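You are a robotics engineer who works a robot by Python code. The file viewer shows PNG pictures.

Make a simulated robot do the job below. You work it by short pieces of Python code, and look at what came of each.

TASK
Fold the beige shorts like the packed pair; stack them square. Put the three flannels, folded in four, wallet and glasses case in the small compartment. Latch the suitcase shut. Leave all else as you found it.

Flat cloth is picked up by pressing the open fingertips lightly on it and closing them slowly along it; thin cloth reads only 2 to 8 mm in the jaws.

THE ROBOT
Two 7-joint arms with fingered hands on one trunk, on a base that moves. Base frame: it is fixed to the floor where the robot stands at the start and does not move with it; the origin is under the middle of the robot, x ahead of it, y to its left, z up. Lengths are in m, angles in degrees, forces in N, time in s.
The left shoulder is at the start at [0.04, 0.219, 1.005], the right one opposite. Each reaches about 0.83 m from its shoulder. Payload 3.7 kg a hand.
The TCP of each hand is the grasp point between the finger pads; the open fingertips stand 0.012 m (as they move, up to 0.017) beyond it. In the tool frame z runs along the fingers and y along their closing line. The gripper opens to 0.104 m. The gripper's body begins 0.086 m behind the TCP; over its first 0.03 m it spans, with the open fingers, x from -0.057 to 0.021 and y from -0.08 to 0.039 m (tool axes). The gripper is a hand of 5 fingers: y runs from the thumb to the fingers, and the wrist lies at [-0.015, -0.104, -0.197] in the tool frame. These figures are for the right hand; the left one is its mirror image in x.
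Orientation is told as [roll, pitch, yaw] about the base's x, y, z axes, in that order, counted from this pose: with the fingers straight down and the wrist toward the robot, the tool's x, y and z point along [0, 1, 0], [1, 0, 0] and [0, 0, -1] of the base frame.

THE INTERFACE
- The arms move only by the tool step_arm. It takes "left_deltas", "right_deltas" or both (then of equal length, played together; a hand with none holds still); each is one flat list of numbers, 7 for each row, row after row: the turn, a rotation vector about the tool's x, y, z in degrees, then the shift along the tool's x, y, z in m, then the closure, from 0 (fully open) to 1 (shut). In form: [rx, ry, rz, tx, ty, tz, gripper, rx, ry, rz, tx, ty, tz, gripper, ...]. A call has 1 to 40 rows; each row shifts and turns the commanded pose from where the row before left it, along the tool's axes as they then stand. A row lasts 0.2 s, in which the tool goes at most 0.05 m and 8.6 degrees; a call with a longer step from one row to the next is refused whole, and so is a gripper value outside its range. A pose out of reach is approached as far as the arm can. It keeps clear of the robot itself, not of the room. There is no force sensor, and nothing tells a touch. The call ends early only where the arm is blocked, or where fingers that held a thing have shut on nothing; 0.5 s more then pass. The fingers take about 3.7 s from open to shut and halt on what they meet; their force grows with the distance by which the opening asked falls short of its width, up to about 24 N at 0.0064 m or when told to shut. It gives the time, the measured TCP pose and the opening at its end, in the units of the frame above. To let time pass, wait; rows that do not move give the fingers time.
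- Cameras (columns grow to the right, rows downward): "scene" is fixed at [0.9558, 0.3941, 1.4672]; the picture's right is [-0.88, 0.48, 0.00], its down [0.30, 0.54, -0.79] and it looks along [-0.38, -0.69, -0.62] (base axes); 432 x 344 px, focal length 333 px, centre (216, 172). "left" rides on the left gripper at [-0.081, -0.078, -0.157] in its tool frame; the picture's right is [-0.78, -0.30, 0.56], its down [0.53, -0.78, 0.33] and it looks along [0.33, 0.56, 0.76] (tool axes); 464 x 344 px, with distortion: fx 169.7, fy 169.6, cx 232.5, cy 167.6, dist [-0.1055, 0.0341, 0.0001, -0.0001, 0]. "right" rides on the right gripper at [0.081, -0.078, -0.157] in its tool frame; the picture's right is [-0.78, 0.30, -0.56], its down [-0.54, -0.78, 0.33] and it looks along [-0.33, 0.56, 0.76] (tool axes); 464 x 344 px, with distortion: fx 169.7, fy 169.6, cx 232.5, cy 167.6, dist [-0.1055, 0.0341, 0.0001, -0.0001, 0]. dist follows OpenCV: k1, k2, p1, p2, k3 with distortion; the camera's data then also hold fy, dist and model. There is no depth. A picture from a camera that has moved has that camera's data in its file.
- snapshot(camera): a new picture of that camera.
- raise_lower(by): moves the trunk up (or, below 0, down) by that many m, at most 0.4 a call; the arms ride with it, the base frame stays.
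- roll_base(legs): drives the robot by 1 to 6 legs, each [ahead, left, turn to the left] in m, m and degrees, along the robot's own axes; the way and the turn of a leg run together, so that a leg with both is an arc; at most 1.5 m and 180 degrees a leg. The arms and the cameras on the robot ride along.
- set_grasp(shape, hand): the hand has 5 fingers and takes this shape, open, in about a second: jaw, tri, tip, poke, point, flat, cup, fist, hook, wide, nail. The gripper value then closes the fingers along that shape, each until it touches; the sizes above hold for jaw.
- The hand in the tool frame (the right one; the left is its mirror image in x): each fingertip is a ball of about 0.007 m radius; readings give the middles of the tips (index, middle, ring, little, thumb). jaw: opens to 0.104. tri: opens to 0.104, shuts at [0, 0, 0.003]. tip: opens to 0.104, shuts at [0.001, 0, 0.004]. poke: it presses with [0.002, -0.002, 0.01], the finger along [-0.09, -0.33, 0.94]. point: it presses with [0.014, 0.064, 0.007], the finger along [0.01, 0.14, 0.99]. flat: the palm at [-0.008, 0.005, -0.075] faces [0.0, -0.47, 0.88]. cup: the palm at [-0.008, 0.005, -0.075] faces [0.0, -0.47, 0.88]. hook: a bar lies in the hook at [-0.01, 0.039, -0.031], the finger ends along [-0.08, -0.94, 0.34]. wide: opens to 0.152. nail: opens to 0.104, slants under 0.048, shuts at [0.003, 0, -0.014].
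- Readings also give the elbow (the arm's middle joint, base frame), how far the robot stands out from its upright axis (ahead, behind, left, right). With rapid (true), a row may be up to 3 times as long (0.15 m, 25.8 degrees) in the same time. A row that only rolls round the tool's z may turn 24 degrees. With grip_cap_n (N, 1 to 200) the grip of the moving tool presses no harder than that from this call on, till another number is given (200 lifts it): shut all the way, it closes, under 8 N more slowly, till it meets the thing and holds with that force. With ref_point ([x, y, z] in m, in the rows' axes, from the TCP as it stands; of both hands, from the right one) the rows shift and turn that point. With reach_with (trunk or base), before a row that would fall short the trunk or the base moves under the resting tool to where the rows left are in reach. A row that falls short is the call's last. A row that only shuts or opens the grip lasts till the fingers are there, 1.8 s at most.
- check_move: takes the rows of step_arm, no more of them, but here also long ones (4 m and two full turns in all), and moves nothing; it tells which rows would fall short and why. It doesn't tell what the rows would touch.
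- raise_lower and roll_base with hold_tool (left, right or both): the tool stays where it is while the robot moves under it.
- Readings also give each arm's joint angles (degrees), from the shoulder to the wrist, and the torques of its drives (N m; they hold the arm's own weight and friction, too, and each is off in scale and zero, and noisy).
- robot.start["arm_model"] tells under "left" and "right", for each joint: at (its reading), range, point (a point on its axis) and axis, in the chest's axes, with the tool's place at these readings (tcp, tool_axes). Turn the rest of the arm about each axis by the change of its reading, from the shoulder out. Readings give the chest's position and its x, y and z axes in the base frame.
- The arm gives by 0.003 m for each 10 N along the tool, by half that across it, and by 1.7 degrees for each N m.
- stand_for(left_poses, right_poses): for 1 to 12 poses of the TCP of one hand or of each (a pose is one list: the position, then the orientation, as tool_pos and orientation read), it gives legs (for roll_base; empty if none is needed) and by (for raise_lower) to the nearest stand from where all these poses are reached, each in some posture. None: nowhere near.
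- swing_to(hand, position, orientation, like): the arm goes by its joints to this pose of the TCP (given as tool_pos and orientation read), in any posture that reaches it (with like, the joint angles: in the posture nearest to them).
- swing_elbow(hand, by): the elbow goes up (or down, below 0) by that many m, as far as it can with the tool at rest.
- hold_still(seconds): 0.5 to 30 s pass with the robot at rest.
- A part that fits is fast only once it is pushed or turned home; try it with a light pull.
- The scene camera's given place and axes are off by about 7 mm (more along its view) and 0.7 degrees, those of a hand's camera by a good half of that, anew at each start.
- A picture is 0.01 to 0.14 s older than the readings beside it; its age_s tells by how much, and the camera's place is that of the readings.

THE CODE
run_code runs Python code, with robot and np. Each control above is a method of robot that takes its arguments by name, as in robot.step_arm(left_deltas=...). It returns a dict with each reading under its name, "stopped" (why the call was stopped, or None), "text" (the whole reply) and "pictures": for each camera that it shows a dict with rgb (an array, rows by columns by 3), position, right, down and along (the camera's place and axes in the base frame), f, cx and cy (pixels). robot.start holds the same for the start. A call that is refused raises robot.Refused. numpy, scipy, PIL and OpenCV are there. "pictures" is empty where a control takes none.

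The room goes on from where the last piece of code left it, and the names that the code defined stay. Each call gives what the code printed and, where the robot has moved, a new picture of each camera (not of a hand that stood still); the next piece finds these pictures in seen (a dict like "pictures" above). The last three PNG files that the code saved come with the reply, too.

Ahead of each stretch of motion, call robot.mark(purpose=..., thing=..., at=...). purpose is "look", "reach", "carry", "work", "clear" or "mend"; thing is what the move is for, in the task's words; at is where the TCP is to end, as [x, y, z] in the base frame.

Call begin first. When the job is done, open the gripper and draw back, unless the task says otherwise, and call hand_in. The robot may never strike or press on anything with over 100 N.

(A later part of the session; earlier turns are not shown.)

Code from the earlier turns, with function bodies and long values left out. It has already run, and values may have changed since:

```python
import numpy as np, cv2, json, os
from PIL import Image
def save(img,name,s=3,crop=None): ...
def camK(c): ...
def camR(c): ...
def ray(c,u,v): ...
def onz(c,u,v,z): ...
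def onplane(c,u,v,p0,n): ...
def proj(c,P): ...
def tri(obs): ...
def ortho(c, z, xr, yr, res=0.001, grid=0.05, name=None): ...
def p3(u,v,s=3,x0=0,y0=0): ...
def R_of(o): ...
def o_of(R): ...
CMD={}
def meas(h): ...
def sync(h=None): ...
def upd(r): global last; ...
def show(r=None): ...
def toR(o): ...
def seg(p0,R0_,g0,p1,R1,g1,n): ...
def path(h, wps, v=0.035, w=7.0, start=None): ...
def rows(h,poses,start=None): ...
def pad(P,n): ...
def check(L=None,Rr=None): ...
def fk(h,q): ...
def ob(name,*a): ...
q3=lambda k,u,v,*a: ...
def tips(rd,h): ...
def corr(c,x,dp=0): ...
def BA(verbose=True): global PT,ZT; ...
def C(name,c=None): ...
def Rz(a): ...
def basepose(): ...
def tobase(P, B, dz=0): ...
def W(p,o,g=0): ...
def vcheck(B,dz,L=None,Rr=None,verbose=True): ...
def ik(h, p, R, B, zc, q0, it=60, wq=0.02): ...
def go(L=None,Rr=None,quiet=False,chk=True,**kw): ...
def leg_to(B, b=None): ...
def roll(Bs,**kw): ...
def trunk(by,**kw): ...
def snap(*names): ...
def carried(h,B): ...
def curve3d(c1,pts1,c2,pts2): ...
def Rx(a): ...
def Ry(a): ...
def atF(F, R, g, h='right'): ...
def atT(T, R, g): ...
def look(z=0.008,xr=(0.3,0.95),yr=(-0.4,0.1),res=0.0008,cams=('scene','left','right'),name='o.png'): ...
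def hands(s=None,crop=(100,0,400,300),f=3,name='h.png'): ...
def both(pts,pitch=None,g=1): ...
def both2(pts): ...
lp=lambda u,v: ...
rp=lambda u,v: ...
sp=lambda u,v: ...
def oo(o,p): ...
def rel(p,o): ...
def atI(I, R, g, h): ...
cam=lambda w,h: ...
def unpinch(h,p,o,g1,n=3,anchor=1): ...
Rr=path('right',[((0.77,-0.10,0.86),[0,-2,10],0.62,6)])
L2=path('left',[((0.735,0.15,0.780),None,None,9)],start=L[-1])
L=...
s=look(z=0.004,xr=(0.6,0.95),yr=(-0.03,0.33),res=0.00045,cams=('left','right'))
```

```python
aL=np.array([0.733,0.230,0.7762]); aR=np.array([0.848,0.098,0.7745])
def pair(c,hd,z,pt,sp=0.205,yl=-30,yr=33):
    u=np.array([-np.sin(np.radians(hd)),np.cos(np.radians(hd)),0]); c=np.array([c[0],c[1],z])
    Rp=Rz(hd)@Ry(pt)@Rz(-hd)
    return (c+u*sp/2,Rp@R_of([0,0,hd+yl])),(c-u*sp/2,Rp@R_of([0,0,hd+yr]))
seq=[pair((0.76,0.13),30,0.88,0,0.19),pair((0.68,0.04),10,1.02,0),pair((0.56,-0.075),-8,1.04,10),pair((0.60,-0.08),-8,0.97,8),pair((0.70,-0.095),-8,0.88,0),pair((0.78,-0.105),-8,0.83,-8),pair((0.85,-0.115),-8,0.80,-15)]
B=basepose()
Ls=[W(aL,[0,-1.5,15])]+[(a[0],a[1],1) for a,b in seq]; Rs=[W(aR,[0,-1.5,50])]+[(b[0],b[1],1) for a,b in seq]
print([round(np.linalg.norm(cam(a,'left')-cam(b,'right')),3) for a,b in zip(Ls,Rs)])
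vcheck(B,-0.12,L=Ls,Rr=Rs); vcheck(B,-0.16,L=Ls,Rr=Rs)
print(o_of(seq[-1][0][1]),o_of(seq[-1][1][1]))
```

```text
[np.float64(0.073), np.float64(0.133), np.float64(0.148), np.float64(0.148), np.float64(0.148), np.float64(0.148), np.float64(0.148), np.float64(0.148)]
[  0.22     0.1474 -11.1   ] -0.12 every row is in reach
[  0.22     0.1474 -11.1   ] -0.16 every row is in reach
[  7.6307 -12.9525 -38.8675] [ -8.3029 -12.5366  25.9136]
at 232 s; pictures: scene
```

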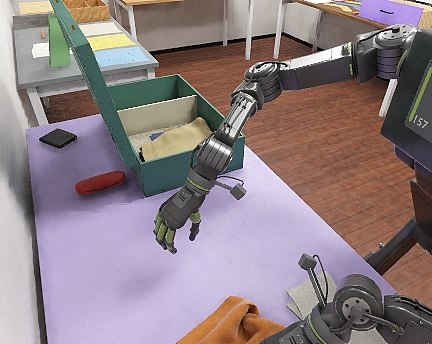

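```python
aL=np.array([0.731,0.231,0.7762]); aR=np.array([0.846,0.097,0.7745])
robot.mark(purpose='reach',thing='orange flannel (two corners)',at=aL.tolist())
r=trunk(-0.12,hold_tool='both'); show(r)
L=path('left',[(aL+[0.003,0,0.03],[0,-1.5,-3],0.70,6),(aL+[0,0,0.01],None,None,1),(aL,None,None,2)])
Rr=path('right',[(aR+[-0.01,-0.04,0.05],[0,-1.5,27],0.66,5),(aR+[0,0,0.012],[0,-1.5,30],None,2),(aR,None,None,2)])
print([round(np.linalg.norm(cam(a,'left')-cam(b,'right')),3) for a,b in zip(L,Rr)])
go(L,Rr)
s=look(z=0.004,xr=(0.6,0.95),yr=(-0.03,0.33),res=0.00045,cams=('left','right'))
```

```text
t 234.4 stopped: None
left [0.7452 0.225  0.8307] [0.0, -2.2, -10.0] w 0.0393 q [44.1, 41.5, -48.5, 116.1, 29.7, -86.7, 53.8] elb [0.5171, 0.5129, 0.937]
right [ 0.771  -0.0981  0.8598] [0.2, -2.1, 9.8] w 0.0399 q [76.5, 39.3, -80.0, 92.2, 57.5, -58.7, 36.9] elb [0.4269, -0.3079, 1.0491]
base [0.22, 0.1474, -11.1] chest [0.221, 0.1451, 1.105] [-0.343, 0.129]
[np.float64(0.172), np.float64(0.15), np.float64(0.129), np.float64(0.113), np.float64(0.102), np.float64(0.094), np.float64(0.094), np.float64(0.094), np.float64(0.094)]
t 236.6 stopped: None
left [0.7311 0.232  0.7784] [-0.2, -1.7, -2.8] w 0.033 q [37.4, 40.4, -50.8, 115.2, 20.6, -86.0, 61.8] elb [0.4971, 0.5121, 0.9131]
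right [0.8451 0.0979 0.777 ] [-0.2, -1.5, 30.0] w 0.037 q [71.6, 2.7, -81.7, 51.3, 64.7, -46.0, 10.0] elb [0.5131, -0.1309, 1.008]
base [0.22, 0.1474, -11.1] chest [0.2196, 0.1465, 1.1052] [-0.343, 0.129]
left err [0.0001 0.001  0.0022] tips [[-0.0063, 0.0222, 0.0044], [0.0107, 0.0224, 0.0027], [0.0282, 0.0226, -0.0003], [0.0424, 0.0261, -0.0128], [0.0005, -0.0233, 0.0026]] tq [8.27, 3.53, 3.32, 2.37, -0.07, 0.21, 0.0]
right err [-0.0009  0.0009  0.0025] tips [[0.0058, 0.0253, 0.0041], [-0.0112, 0.0254, 0.0037], [-0.0265, 0.0249, 0.0003], [-0.0423, 0.027, -0.0128], [0.0001, -0.0252, 0.0026]] tq [15.86, -1.1, 2.87, 0.75, -0.15, 0.22, -0.09]
at 237 s; pictures: scene, right, left, o.png
```

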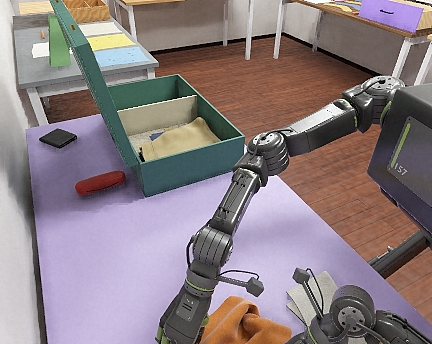

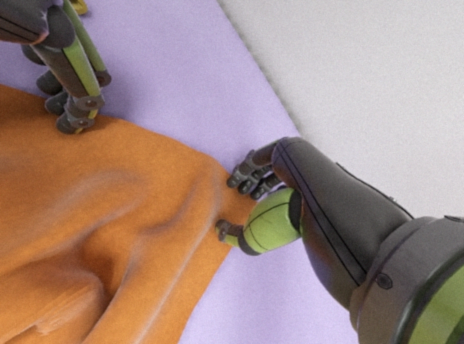

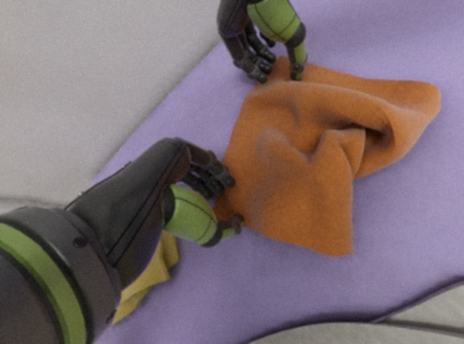

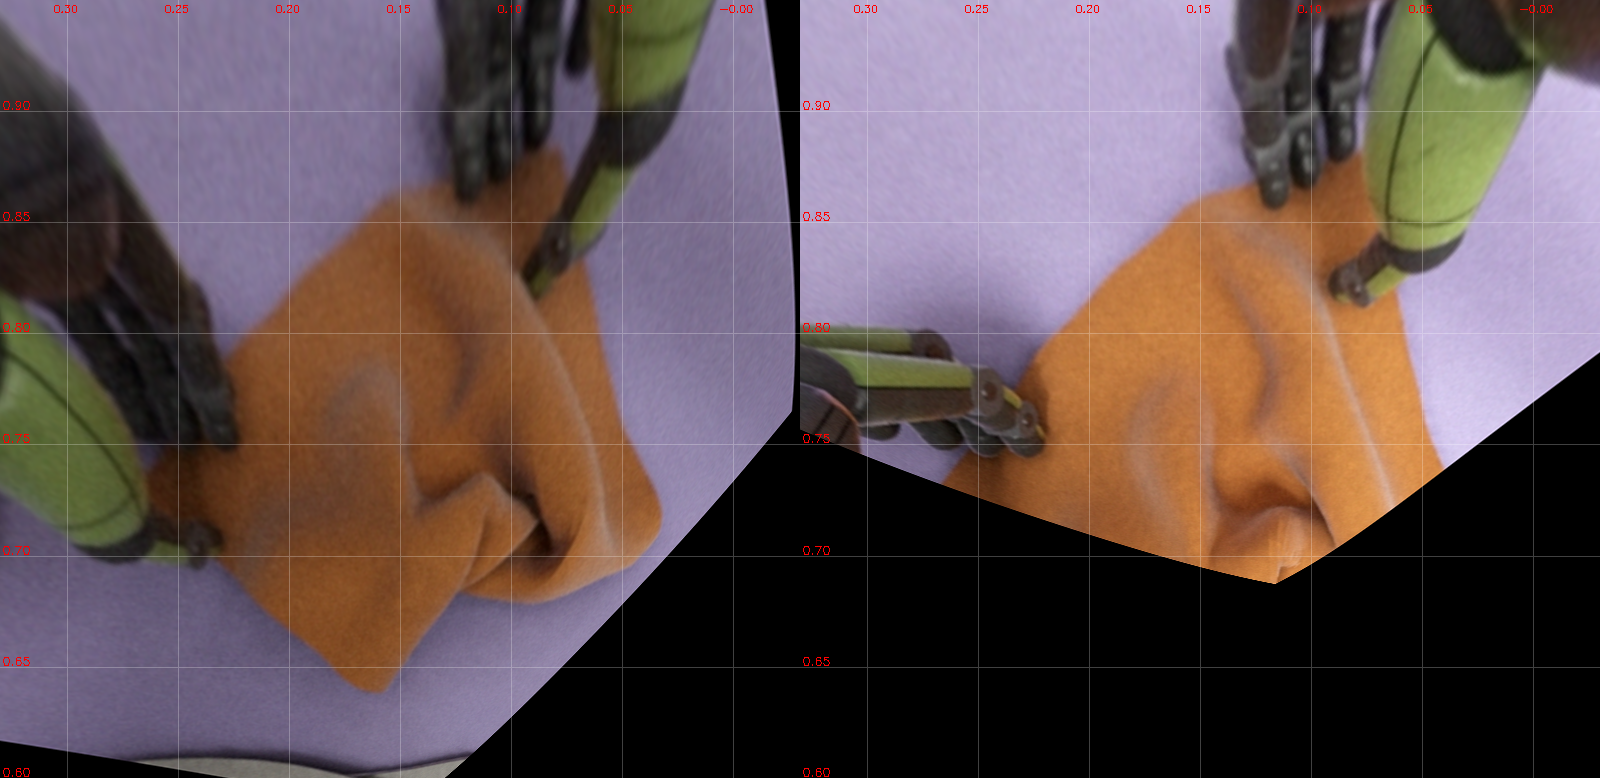

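```python
robot.mark(purpose='work',thing='orange flannel (spread it)',at=[0.72,0.22,0.85])
try: go(path('left',[(None,None,1,2)]),path('right',[(None,None,1,2)]))
except RuntimeError as e: print(e)
a,b=pair((0.775,0.15),33,0.85,0,0.185,yl=-42,yr=12)
L=path('left',[(aL+[0,0,0.015],None,1,2),(a[0],a[1],1,3)]); Rr=path('right',[(aR+[0,0,0.015],None,1,2),(b[0],b[1],1,3)])
print([round(np.linalg.norm(cam(a,'left')-cam(b,'right')),3) for a,b in zip(L,Rr)])
try: go(L,Rr)
except RuntimeError as e: print(e)
hands(crop=(0,0,464,344),f=2)
```

```text
t 239.3 stopped: None
left [0.7312 0.2318 0.7784] [-0.3, -1.7, -2.8] w 0.0 q [37.3, 40.4, -50.8, 115.2, 20.6, -86.0, 61.8] elb [0.4971, 0.5121, 0.9131]
right [0.8456 0.098  0.7767] [-0.2, -1.7, 30.0] w 0.0053 q [71.5, 2.7, -81.7, 51.4, 64.5, -45.8, 10.1] elb [0.5131, -0.1309, 1.008]
base [0.22, 0.1474, -11.1] chest [0.2198, 0.1464, 1.1051] [-0.343, 0.129]
left err [0.0002 0.0008 0.0022] tips [[-0.007, 0.0045, 0.0039], [0.0109, 0.0011, 0.0033], [0.0279, 0.0001, -0.0003], [0.0422, 0.0008, -0.0116], [0.001, 0.0011, 0.0028]] tq [8.3, 3.27, 2.75, 2.37, -0.19, 0.13, 0.04]
right err [-0.0004  0.001   0.0022] tips [[0.006, 0.0094, 0.0037], [-0.0107, 0.0086, 0.0034], [-0.0277, 0.0029, 0.0012], [-0.0437, 0.0063, -0.014], [0.0006, -0.0067, 0.0001]] tq [14.34, -1.86, 2.48, 1.86, 0.15, 0.02, -0.04]
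[np.float64(0.094), np.float64(0.094), np.float64(0.097), np.float64(0.105), np.float64(0.116)]
t 241.6 stopped: None
left [0.7245 0.2278 0.8502] [0.0, 0.1, -8.9] w 0.0 q [45.1, 41.2, -46.5, 120.1, 32.6, -93.9, 55.1] elb [0.5201, 0.5109, 0.9409]
right [0.8249 0.0714 0.8486] [0.0, 0.4, 45.1] w 0.0017 q [77.5, 9.7, -77.4, 58.8, 80.3, -56.1, -10.6] elb [0.5128, -0.1698, 1.042]
base [0.22, 0.1474, -11.1] chest [0.2216, 0.1459, 1.1056] [-0.343, 0.129]
left err [-0.0001  0.0002  0.0002] tips [[-0.0074, 0.0045, 0.005], [0.0119, 0.0014, 0.0028], [0.0274, 0.0043, -0.0001], [0.0421, 0.0052, -0.0118], [0.0009, -0.0003, 0.0008]] tq [11.65, 3.17, 5.23, 2.68, -0.69, 0.46, 0.06]
right err [-0.0005 -0.001  -0.0014] tips [[0.0136, 0.0061, 0.0043], [-0.0092, 0.0078, 0.0037], [-0.0286, 0.0018, -0.0002], [-0.0424, 0.0029, -0.0128], [0.0043, -0.0081, 0.0022]] tq [18.7, 0.08, 5.17, 2.27, 0.0, 0.79, 0.06]
at 242 s; pictures: scene, right, left, h.png
```

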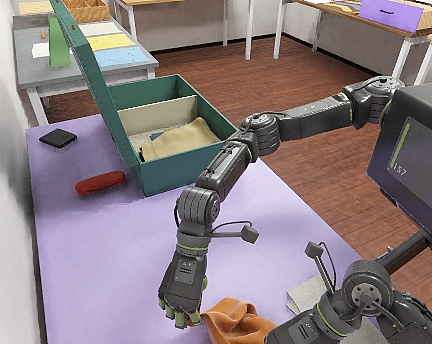

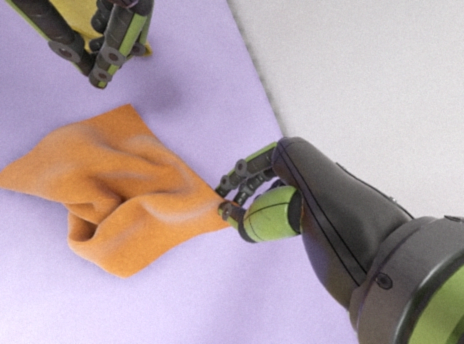

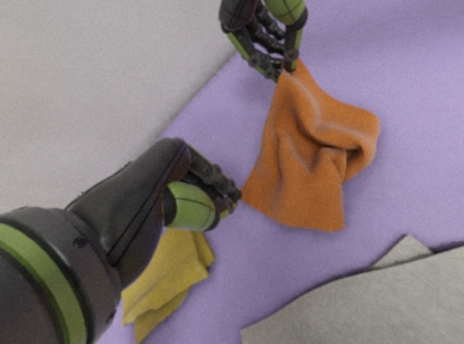

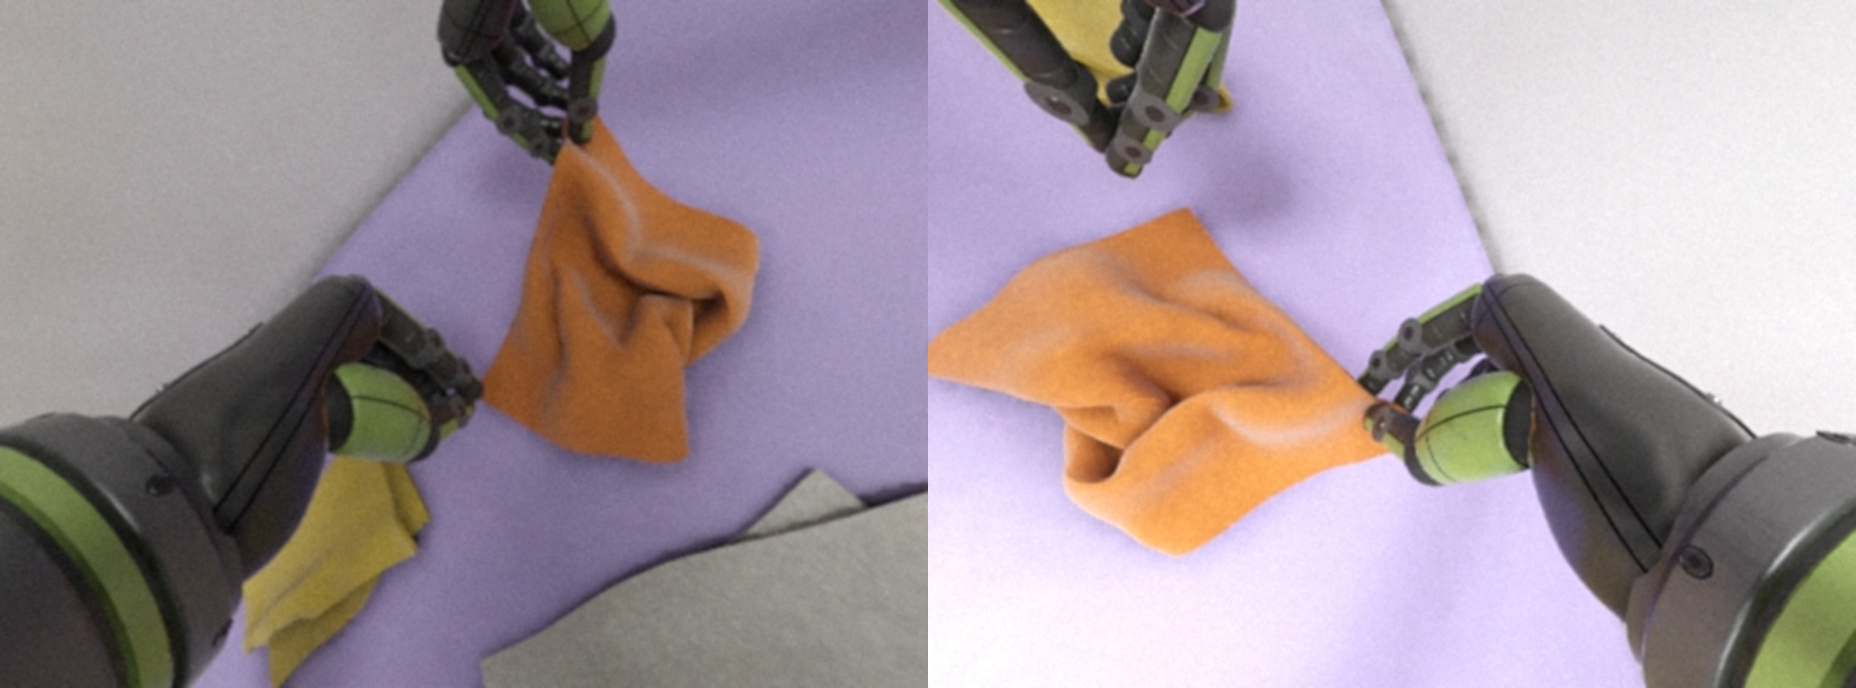

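```python
s=look(z=0.003,xr=(0.6,0.9),yr=(0.0,0.66),res=0.0007,cams=('left','right'))
Image.fromarray(np.hstack([ortho(C(k,s[k]),ZT+0.003,(0.62,0.86),(0.08,0.32),0.0003) for k in ('left','right')])).save('o2.png')
```

```text
at 242 s; pictures: o.png, o2.png
```

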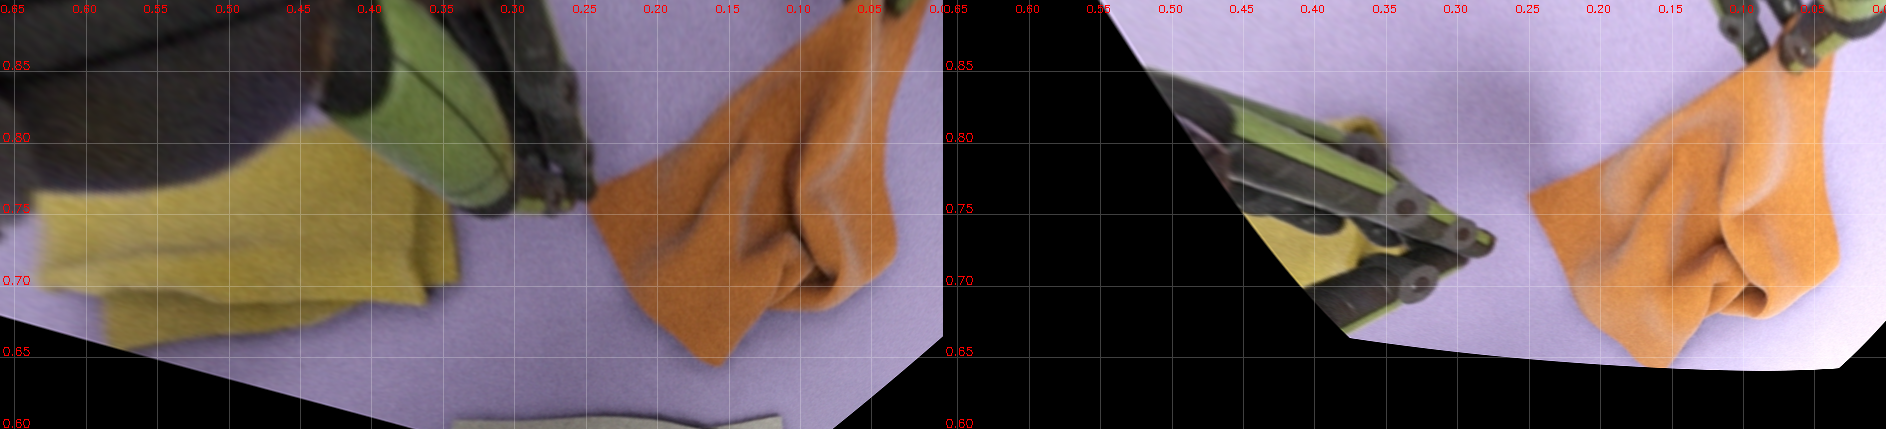

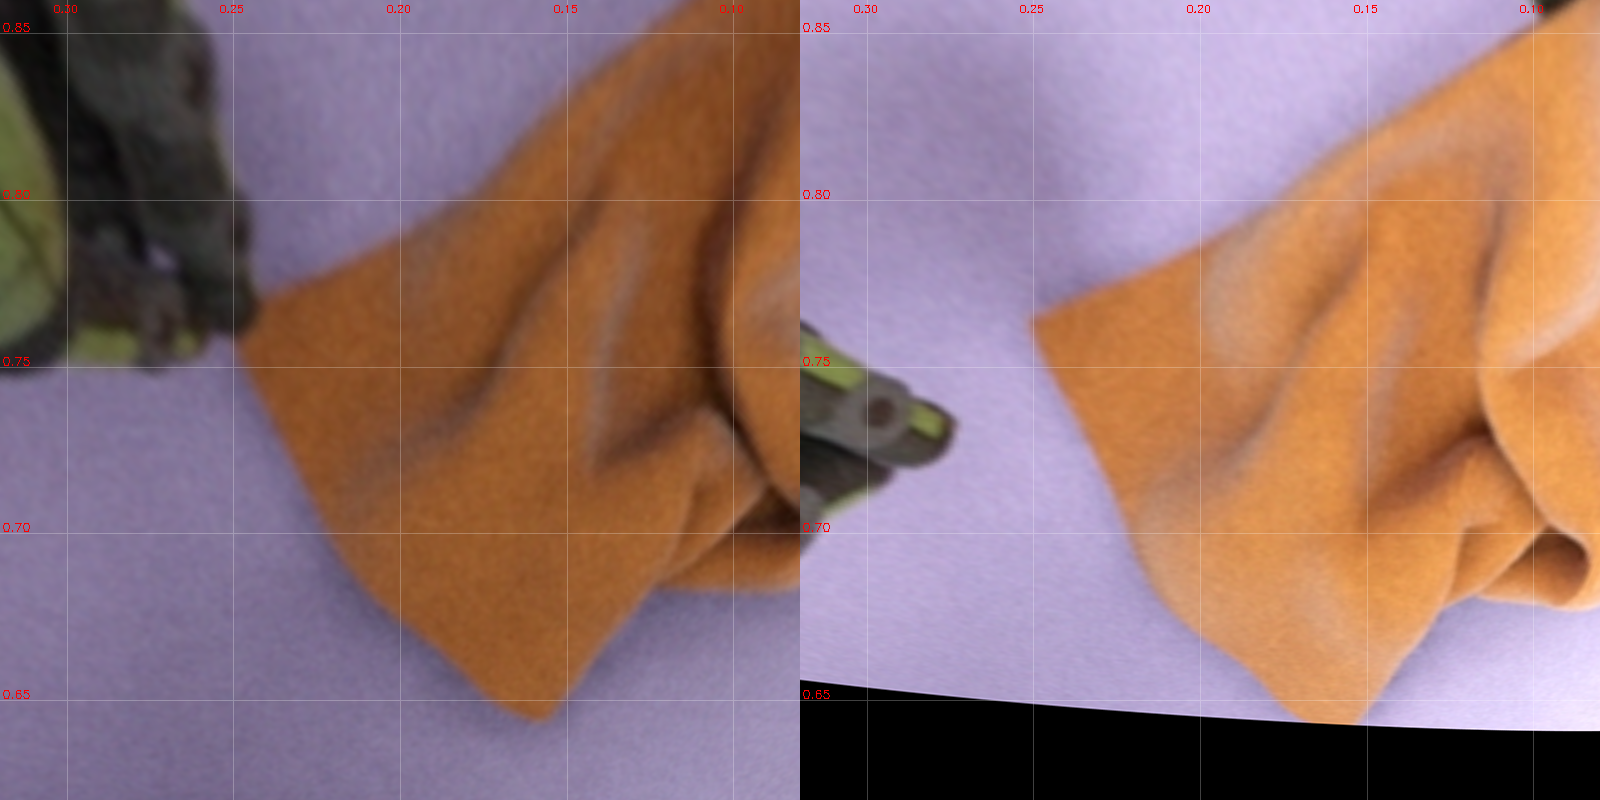

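```python
aL=np.array([0.750,0.203,0.7752])
robot.mark(purpose='mend',thing='orange flannel (left corner)',at=aL.tolist())
L=path('left',[(aL+[-0.008,0.008,0.04],[0,-1.5,-42],0.62,5),(aL+[0,0,0.012],[0,-1.5,-50],0.62,2),(aL,None,None,2)])
print([round(np.linalg.norm(cam(a,'left')-cam(CMD['right'],'right')),3) for a in L])
go(L)
try: go(path('left',[(None,None,1,3)]))
except RuntimeError as e: print(e)
hands(crop=(0,0,464,344),f=2)
```

```text
[np.float64(0.125), np.float64(0.134), np.float64(0.143), np.float64(0.152), np.float64(0.161), np.float64(0.166), np.float64(0.172), np.float64(0.175), np.float64(0.177)]
t 243.7 stopped: None
left [0.7507 0.2027 0.7791] [0.0, -1.7, -50.2] w 0.0399 q [42.5, 43.8, -49.7, 102.2, 55.4, -60.6, 5.4] elb [0.5078, 0.524, 0.9382]
right [0.8239 0.0711 0.849 ] [0.0, 0.4, 45.1] w 0.0017 q [77.5, 9.9, -77.4, 59.1, 80.2, -56.1, -10.5] elb [0.5119, -0.1707, 1.042]
base [0.22, 0.1474, -11.1] chest [0.2208, 0.1461, 1.1057] [-0.343, 0.129]
left err [ 0.0007 -0.0003  0.0039] tips [[-0.0058, 0.0274, 0.0035], [0.0114, 0.0271, 0.0033], [0.0284, 0.0268, 0.0005], [0.0427, 0.0296, -0.0125], [-0.0001, -0.0278, 0.0034]] tq [8.79, 2.87, 3.52, 2.03, -0.14, 0.29, -0.02]
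t 245.6 stopped: None
left [0.7513 0.2014 0.7785] [0.0, -2.0, -50.2] w 0.0109 q [42.4, 43.7, -49.7, 102.1, 55.3, -60.2, 5.3] elb [0.5078, 0.524, 0.9382]
right [0.8245 0.0712 0.8485] [0.0, 0.4, 45.0] w 0.0017 q [77.4, 9.8, -77.4, 59.0, 80.2, -56.0, -10.4] elb [0.5119, -0.1707, 1.042]
base [0.22, 0.1474, -11.1] chest [0.2211, 0.146, 1.1056] [-0.343, 0.129]
left err [ 0.0013 -0.0016  0.0033] tips [[-0.0072, 0.0121, 0.0024], [0.0111, 0.0115, 0.0036], [0.0277, 0.0091, -0.0004], [0.0425, 0.0101, -0.0121], [-0.0026, -0.0037, -0.0015]] tq [9.23, 4.69, 3.42, 2.3, 0.0, -0.36, -0.01]
at 246 s; pictures: scene, left, h.png
```

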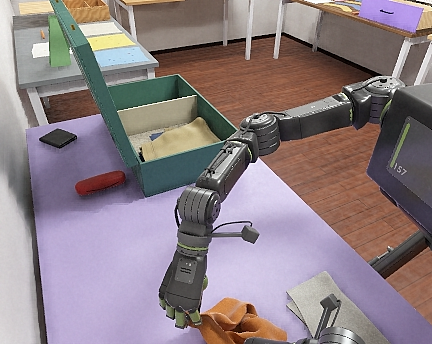

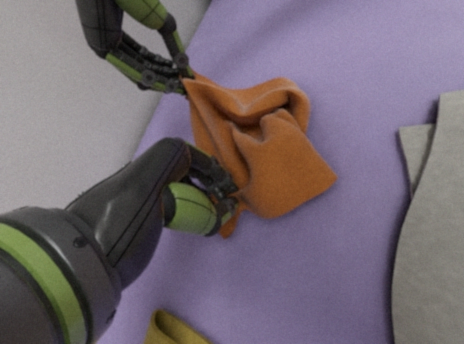

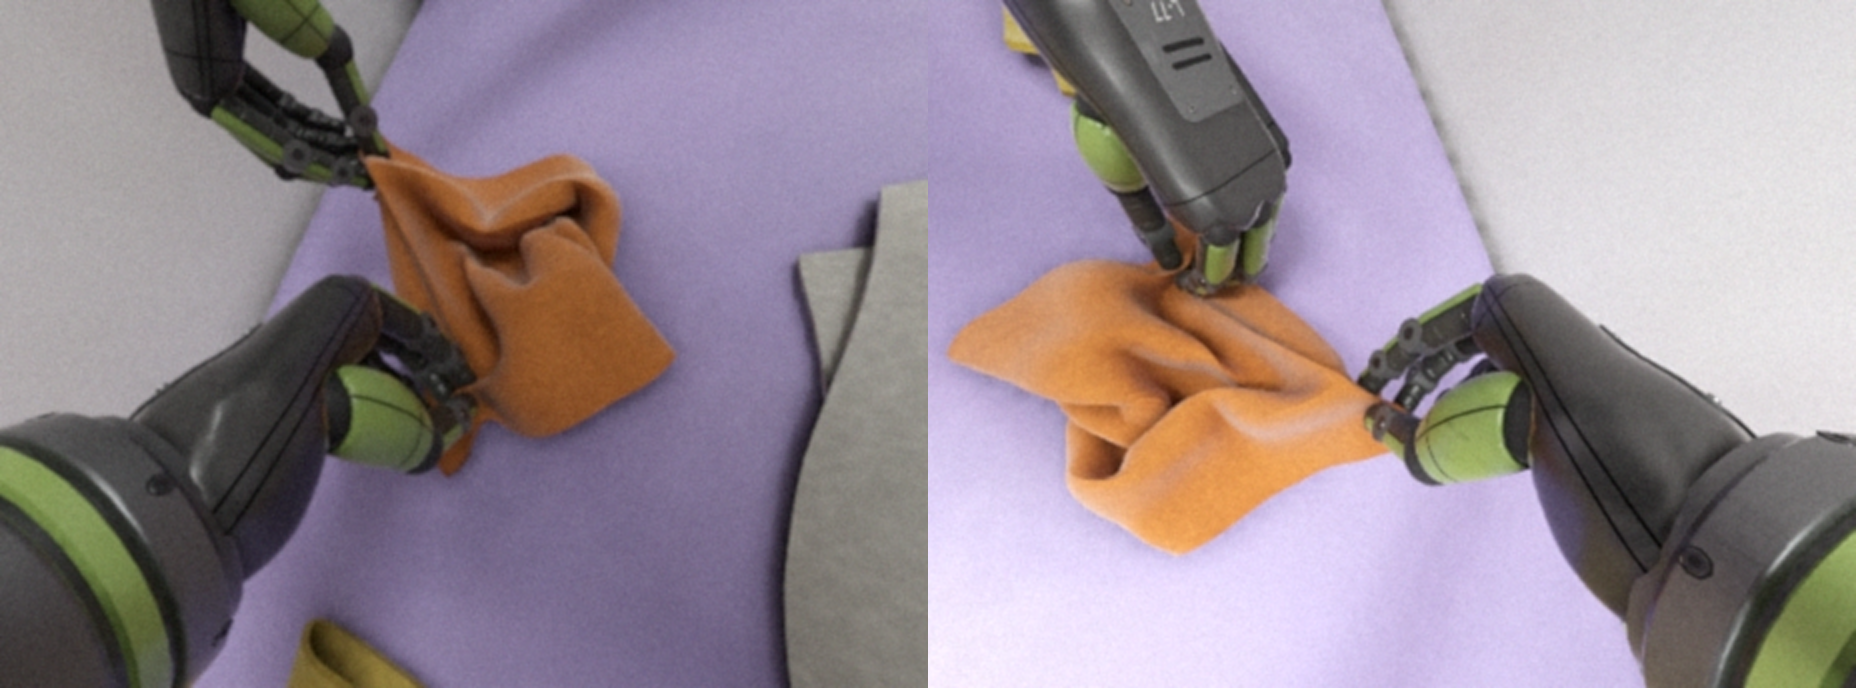

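```python
robot.mark(purpose='work',thing='orange flannel (spread it)',at=[0.58,0.01,1.04])
kw=dict(yl=-62,yr=18)
seq=[(pair((0.785,0.135),27,0.87,0,0.160,yl=-72,yr=16),4),(pair((0.72,0.06),12,1.0,0,0.168,**kw),5),(pair((0.60,-0.065),-8,1.045,8,0.168,**kw),5)]
L=path('left',[(aL+[0,0,0.02],None,1,2)]+[(a[0],a[1],1,n) for (a,b),n in seq]); Rr=path('right',[(None,None,1,2)]+[(b[0],b[1],1,n) for (a,b),n in seq])
print([(round(np.linalg.norm(cam(a,'left')-cam(b,'right')),3),round(np.linalg.norm(a[0]-b[0]),3)) for a,b in zip(L,Rr)])
try: go(L,Rr)
except RuntimeError as e: print(e)
s=snap('scene'); save(s['scene']['rgb'],'s.png',4,crop=(180,150,432,344))
hands(crop=(0,0,464,344),f=2)
```

```text
[(np.float64(0.173), np.float64(0.164)), (np.float64(0.169), np.float64(0.16)), (np.float64(0.164), np.float64(0.158)), (np.float64(0.159), np.float64(0.158)), (np.float64(0.155), np.float64(0.158)), (np.float64(0.153), np.float64(0.16)), (np.float64(0.151), np.float64(0.161)), (np.float64(0.149), np.float64(0.162)), (np.float64(0.148), np.float64(0.163)), (np.float64(0.147), np.float64(0.166)), (np.float64(0.146), np.float64(0.168)), (np.float64(0.145), np.float64(0.166)), (np.float64(0.144), np.float64(0.166)), (np.float64(0.144), np.float64(0.166)), (np.float64(0.145), np.float64(0.166)), (np.float64(0.146), np.float64(0.168))]
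t 250.6 stopped: None
left [0.6116 0.0183 1.0458] [-7.1, 3.9, -70.1] w 0.0059 q [79.2, 12.2, -48.4, 101.5, 77.7, -97.2, 23.9] elb [0.614, 0.3441, 1.0601]
right [ 0.5879 -0.1501  1.0456] [2.4, 7.8, 10.2] w 0.0017 q [96.8, 61.4, -67.2, 117.5, 90.8, -89.0, 36.7] elb [0.3259, -0.374, 1.133]
base [0.22, 0.1474, -11.1] chest [0.2205, 0.1437, 1.1049] [-0.343, 0.129]
left err [-0.0001  0.0001  0.0008] tips [[-0.0076, 0.0111, 0.0043], [0.0112, 0.0107, 0.0043], [0.0276, 0.0036, -0.0007], [0.0436, 0.006, -0.0133], [-0.0032, -0.0034, -0.0005]] tq [14.44, -0.31, 5.24, 0.91, -0.2, 0.48, -0.03]
right err [-0.0004 -0.0019  0.0006] tips [[0.0143, 0.0056, 0.0041], [-0.0097, 0.0089, 0.0036], [-0.0286, 0.0018, -0.0002], [-0.0424, 0.0029, -0.0128], [0.0012, -0.007, 0.0034]] tq [11.22, -0.75, 5.26, -1.74, -0.57, 0.39, -0.06]
at 252 s; pictures: scene, right, left, s.png, h.png
```

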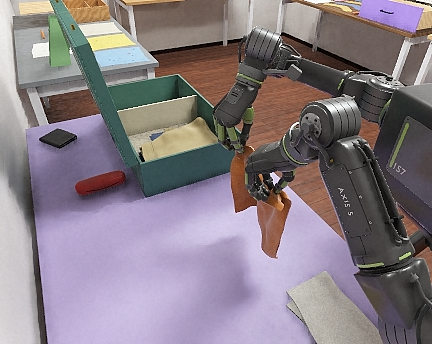

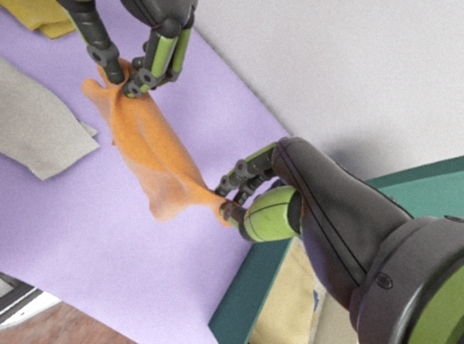

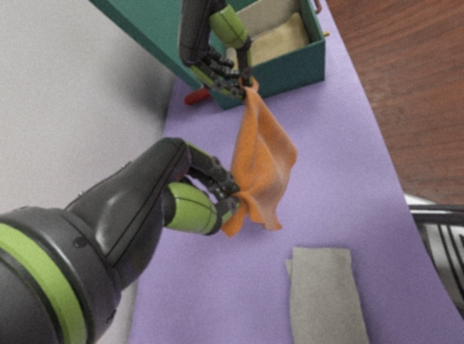

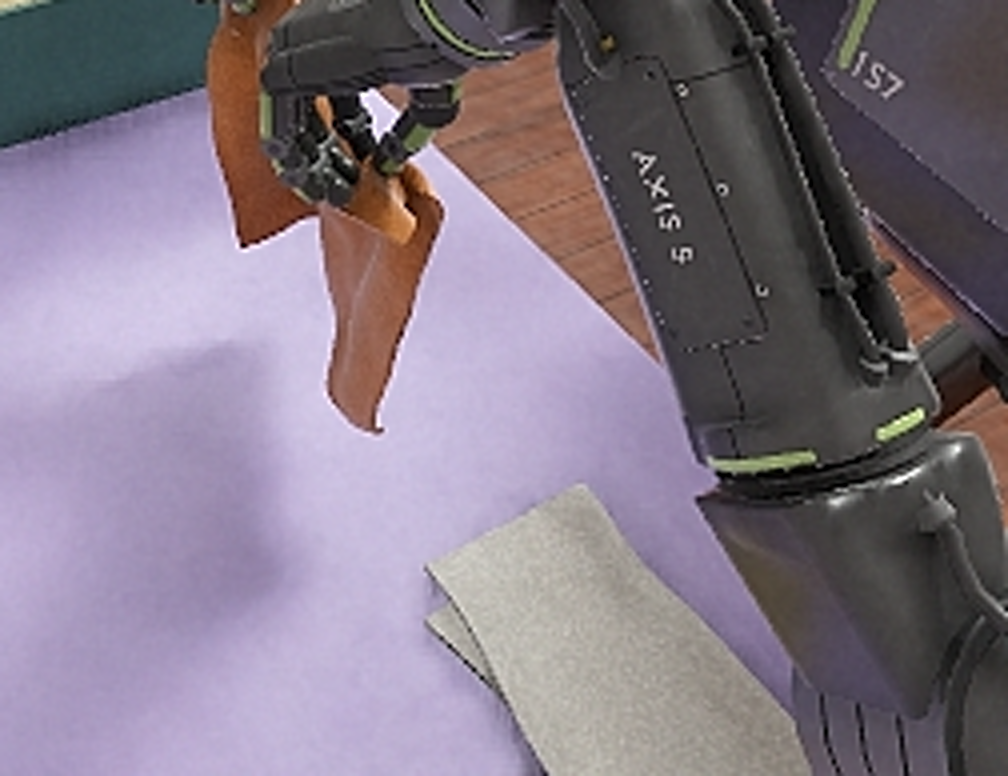

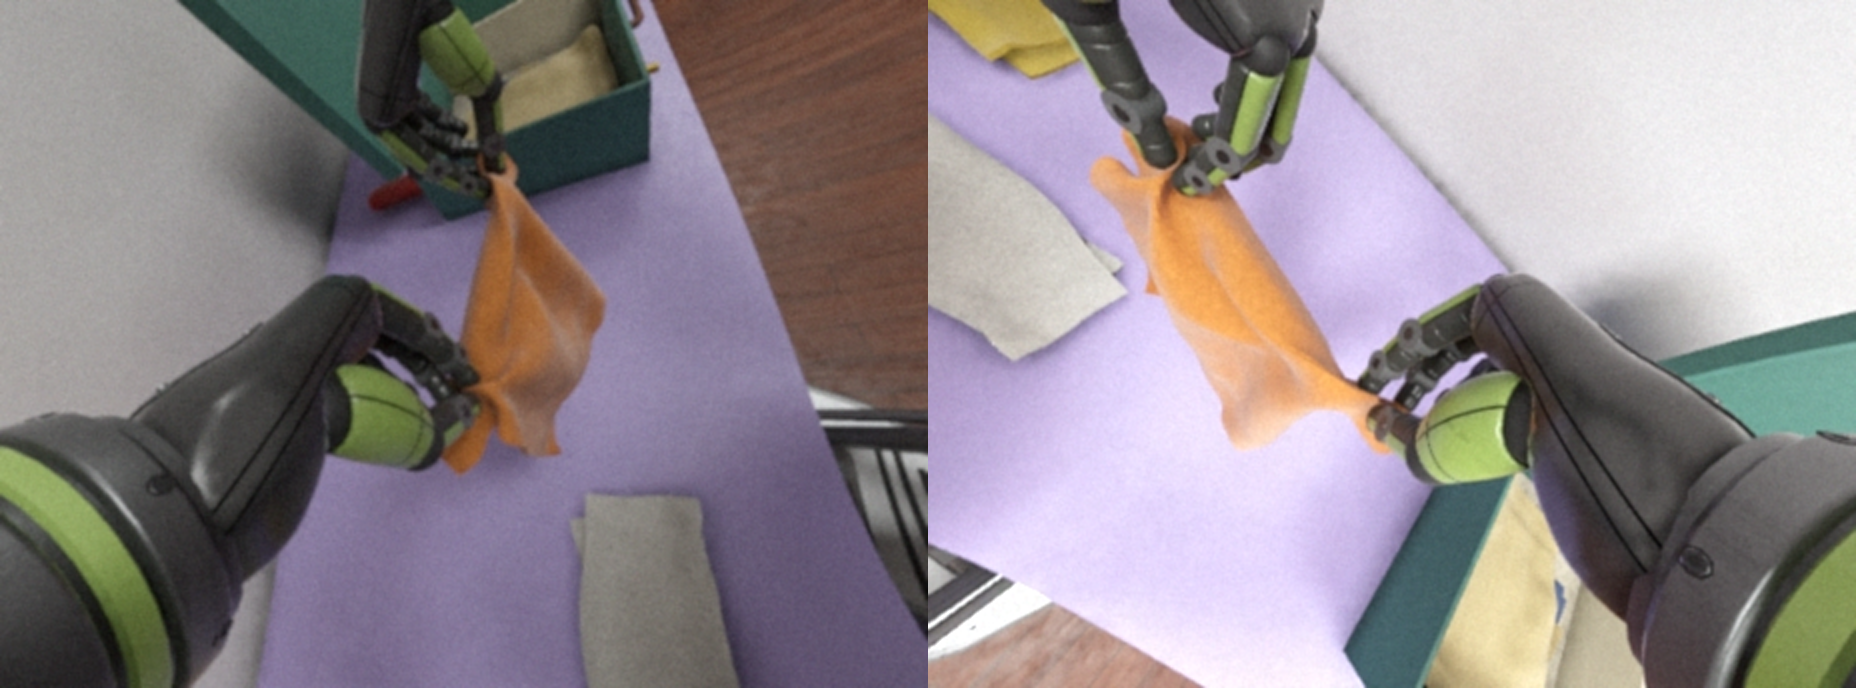

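```python
robot.mark(purpose='work',thing='orange flannel (spread it)',at=[0.89,-0.02,0.79])
kw=dict(yl=-66,yr=16)
seq=[(pair((0.655,-0.072),-8,0.98,4,0.172,**kw),3),(pair((0.725,-0.082),-8,0.925,-2,0.173,**kw),3),(pair((0.785,-0.09),-8,0.855,-8,0.173,**kw),3),(pair((0.835,-0.097),-8,0.808,-14,0.173,**kw),2),(pair((0.885,-0.104),-8,0.792,-18,0.173,**kw),2)]
L=path('left',[(a[0],a[1],1,n) for (a,b),n in seq]); Rr=path('right',[(b[0],b[1],1,n) for (a,b),n in seq])
try: go(L,Rr)
except RuntimeError as e: print(e)
s=look(z=0.003,xr=(0.55,0.98),yr=(-0.28,0.1),res=0.0007)
```

```text
t 255.2 stopped: None
left [ 0.8971 -0.0181  0.7909] [16.3, -7.0, -75.1] w 0.0017 q [67.9, -1.4, -57.1, 33.2, 68.8, -44.0, -48.0] elb [0.5871, 0.271, 0.9961]
right [ 0.8723 -0.192   0.7918] [-5.2, -16.8, 8.9] w 0.0013 q [68.8, 34.4, -80.6, 64.5, 49.7, -29.3, 25.5] elb [0.4351, -0.2861, 1.0091]
base [0.22, 0.1474, -11.1] chest [0.2224, 0.1434, 1.1046] [-0.343, 0.129]
left err [ 0.0001  0.0002 -0.0011] tips [[-0.0045, 0.0112, 0.0043], [0.0122, 0.0043, 0.003], [0.0279, 0.0024, -0.0003], [0.0423, 0.005, -0.0126], [-0.0037, -0.0022, -0.0002]] tq [18.65, -0.32, 2.69, 4.1, -0.17, 0.85, 0.07]
right err [-0.0007 -0.0023 -0.0002] tips [[0.0159, 0.0074, 0.0044], [-0.0091, 0.0101, 0.0055], [-0.0286, 0.0018, -0.0002], [-0.0424, 0.0029, -0.0128], [0.0012, -0.007, 0.0034]] tq [18.25, 3.18, 5.57, 0.97, -0.56, 0.7, -0.02]
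at 255 s; pictures: scene, right, left, o.png
```

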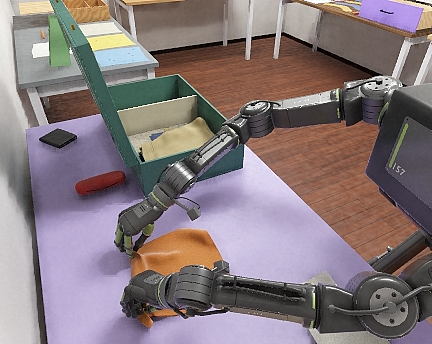

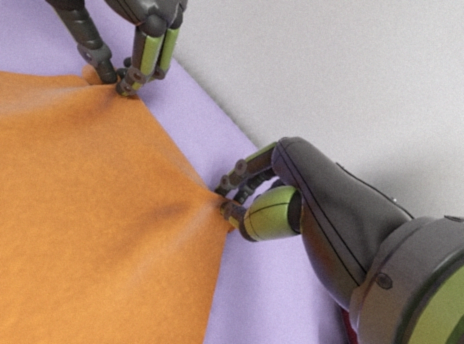

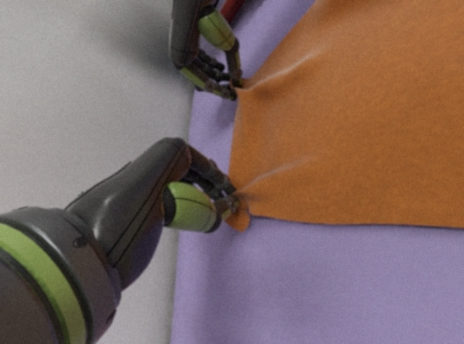

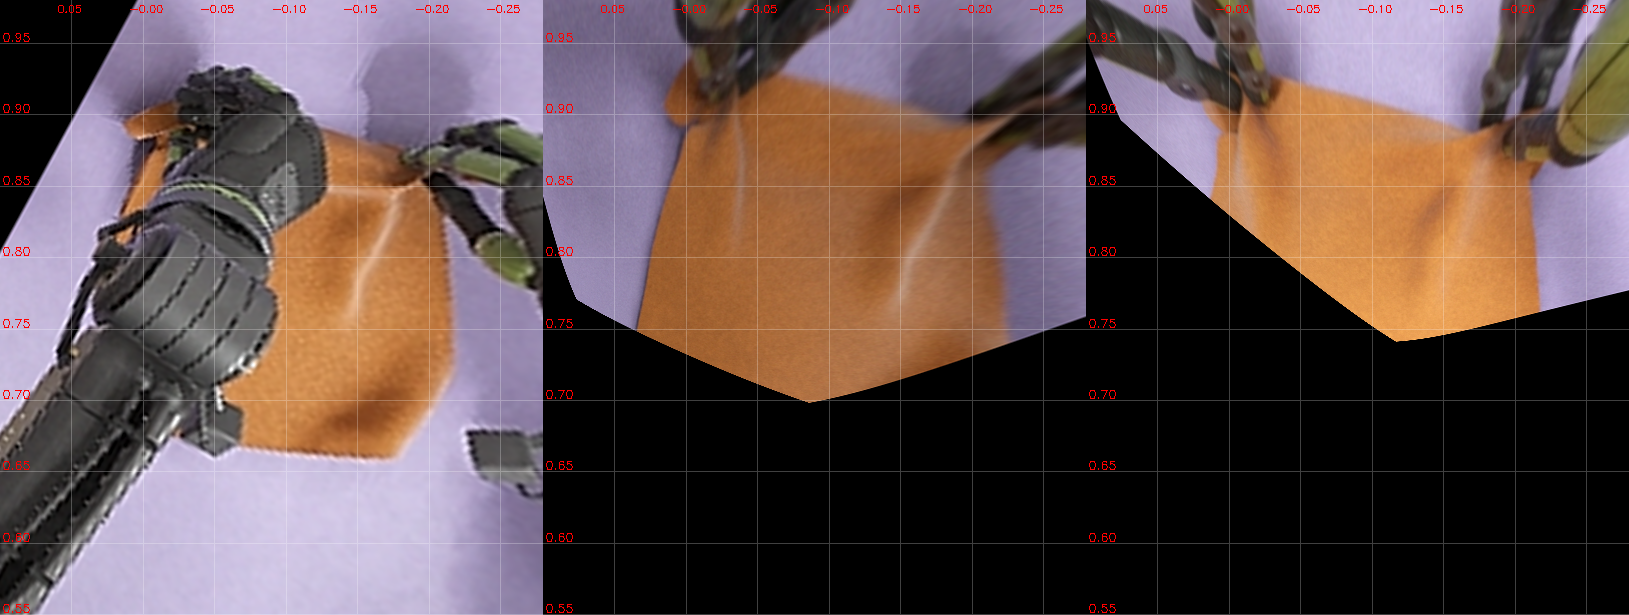

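```python
robot.mark(purpose='clear',thing='orange flannel',at=[0.80,0.0,0.85])
pL=CMD['left'][0];pR=CMD['right'][0]
oL=[0,-1.5,-20]; oR=[0,-1.5,8]
L=path('left',[(pL+[0,0.008,0.002],None,0.7,1),(pL+[0,0.014,0.006],None,0.6,2),(pL+[-0.005,0.016,0.045],None,0.55,2),((0.79,0.01,0.86),oL,0.48,7)])
Rr=path('right',[(pR+[0.006,-0.003,0.002],None,0.7,1),(pR+[0.01,-0.005,0.006],None,0.6,2),(pR+[0.005,-0.006,0.045],None,0.55,2),((0.765,-0.195,0.86),oR,0.48,7)])
print([round(np.linalg.norm(cam(a,'left')-cam(b,'right')),3) for a,b in zip(L,Rr)])
go(L,Rr)
s=look(z=0.002,xr=(0.6,0.98),yr=(-0.28,0.1),res=0.0005,cams=('left','right'))
```

```text
[np.float64(0.166), np.float64(0.17), np.float64(0.174), np.float64(0.175), np.float64(0.177), np.float64(0.162), np.float64(0.148), np.float64(0.134), np.float64(0.121), np.float64(0.108), np.float64(0.098), np.float64(0.089)]
t 258.9 stopped: None
left [0.7895 0.0103 0.8596] [0.0, -1.3, -19.9] w 0.0528 q [62.6, 7.8, -58.9, 81.7, 27.9, -84.2, 48.0] elb [0.5861, 0.3231, 0.9681]
right [ 0.7651 -0.1961  0.8613] [-0.4, -1.3, 8.0] w 0.0531 q [77.8, 48.7, -80.5, 88.1, 66.6, -54.3, 24.4] elb [0.3879, -0.341, 1.0611]
base [0.22, 0.1474, -11.1] chest [0.2213, 0.1434, 1.1045] [-0.343, 0.129]
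left err [-0.0005  0.0003 -0.0004] tips [[-0.0056, 0.0343, 0.0047], [0.0108, 0.0346, 0.004], [0.0286, 0.0339, -0.0002], [0.0437, 0.0364, -0.0118], [0.0002, -0.0339, 0.0035]] tq [16.16, -1.74, 4.56, 3.51, -0.61, 0.65, 0.08]
right err [ 0.0001 -0.0011  0.0013] tips [[0.0059, 0.034, 0.0046], [-0.0115, 0.0335, 0.0048], [-0.0287, 0.0332, -0.0003], [-0.0435, 0.0357, -0.0122], [0.0, -0.0341, 0.0031]] tq [16.18, 1.28, 6.55, 0.75, -0.4, 0.71, 0.04]
at 259 s; pictures: scene, right, left, o.png
```

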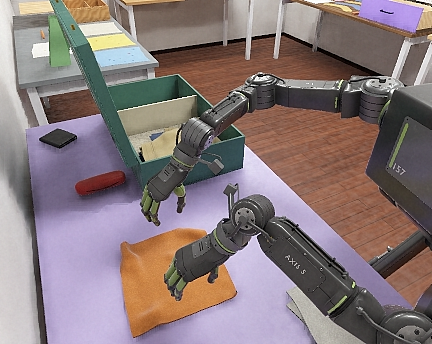

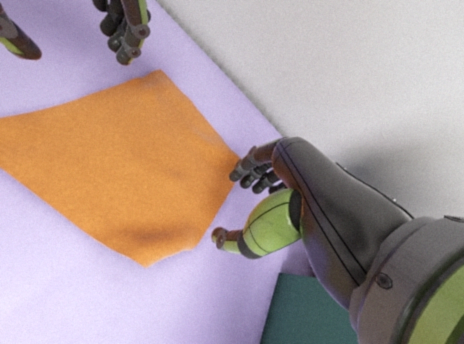

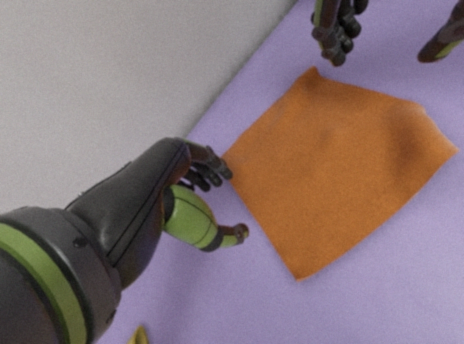

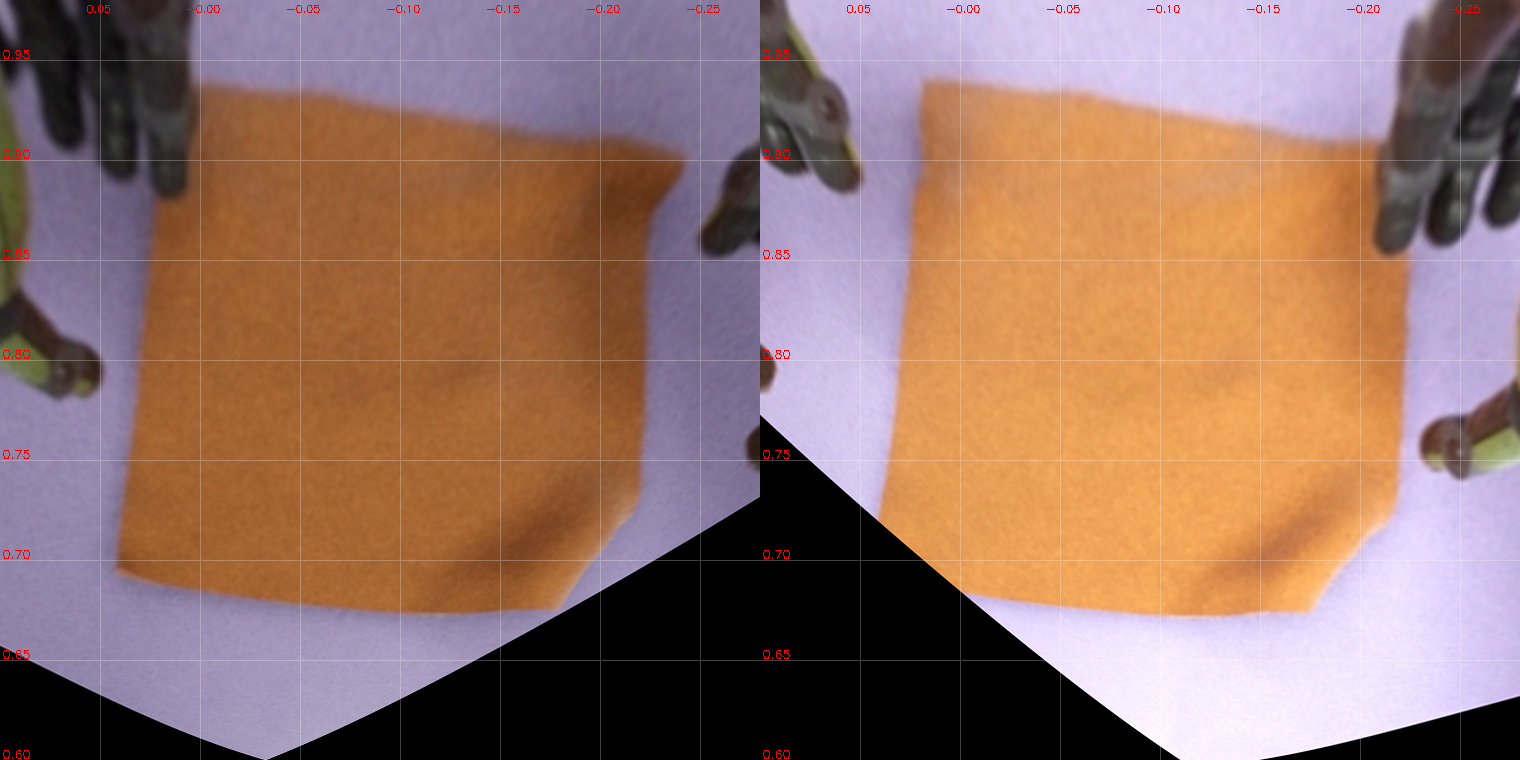

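```python
aL=np.array([0.8135,-0.003,0.7748]); aR=np.array([0.7875,-0.189,0.7738])
oL=[0,-1.2,-22]; oR=[0,-1.2,7]
robot.mark(purpose='reach',thing='orange flannel (middle line)',at=aL.tolist())
L=path('left',[(aL+[0,0,0.025],oL,None,2),(aL+[0,0,0.008],None,None,1),(aL,None,None,2)])
Rr=path('right',[(aR+[0,0,0.025],oR,None,2),(aR+[0,0,0.008],None,None,1),(aR,None,None,2)])
print([round(np.linalg.norm(cam(a,'left')-cam(b,'right')),3) for a,b in zip(L,Rr)])
go(L,Rr)
robot.mark(purpose='work',thing='orange flannel (first fold)',at=aL.tolist())
try: go(path('left',[(None,None,1,4)]),path('right',[(None,None,1,4)]))
except RuntimeError as e: print(e)
s=look(z=0.002,xr=(0.6,0.98),yr=(-0.28,0.1),res=0.0005,cams=('left','right'))
```

```text
[np.float64(0.08), np.float64(0.072), np.float64(0.072), np.float64(0.072), np.float64(0.072)]
t 260.3 stopped: None
left [ 0.8129 -0.0027  0.779 ] [0.1, -1.3, -21.8] w 0.0535 q [58.8, 4.6, -62.6, 67.5, 25.4, -69.3, 45.0] elb [0.5731, 0.307, 0.949]
right [ 0.787  -0.1902  0.7781] [-0.1, -1.3, 7.0] w 0.0538 q [70.9, 42.1, -83.4, 77.1, 62.4, -44.8, 24.4] elb [0.4091, -0.3169, 1.026]
base [0.22, 0.1474, -11.1] chest [0.2195, 0.1442, 1.1043] [-0.343, 0.129]
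left err [-0.0006  0.0003  0.0042] tips [[-0.0062, 0.033, 0.0046], [0.0109, 0.0338, 0.0038], [0.0286, 0.0339, -0.0002], [0.0437, 0.0364, -0.0118], [0.0002, -0.0354, 0.0025]] tq [13.3, -1.55, 2.98, 1.99, -0.21, 0.22, 0.04]
right err [-0.0005 -0.0012  0.0043] tips [[0.0059, 0.034, 0.0046], [-0.0115, 0.0335, 0.0048], [-0.0287, 0.0332, -0.0003], [-0.0435, 0.0357, -0.0122], [-0.0008, -0.0351, 0.0033]] tq [14.1, 1.06, 4.15, 0.63, -0.06, 0.29, -0.04]
t 262.8 stopped: None
left [ 0.8128 -0.0035  0.7787] [0.0, -1.4, -21.8] w 0.0089 q [58.8, 4.6, -62.6, 67.6, 25.4, -69.2, 45.1] elb [0.5729, 0.3068, 0.9481]
right [ 0.7872 -0.1902  0.7769] [-0.1, -1.3, 7.1] w 0.0116 q [70.8, 42.1, -83.4, 77.1, 62.3, -44.6, 24.4] elb [0.4091, -0.317, 1.0251]
base [0.2199, 0.1474, -11.1] chest [0.2197, 0.144, 1.1043] [-0.343, 0.129]
left err [-0.0007 -0.0005  0.0039] tips [[-0.0057, 0.0105, 0.0025], [0.0105, 0.0091, 0.0014], [0.0271, 0.0081, 0.0005], [0.042, 0.0101, -0.0115], [-0.0009, -0.0038, 0.0007]] tq [13.36, -0.77, 2.9, 2.4, -0.43, 0.21, -0.01]
right err [-0.0003 -0.0012  0.0031] tips [[0.0066, 0.0113, 0.0038], [-0.0106, 0.0117, 0.0019], [-0.0276, 0.0087, 0.0011], [-0.0418, 0.0107, -0.0125], [0.0024, -0.0046, -0.0002]] tq [14.31, 1.82, 4.36, 1.1, -0.04, 0.35, -0.05]
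at 263 s; pictures: scene, right, left, o.png
```

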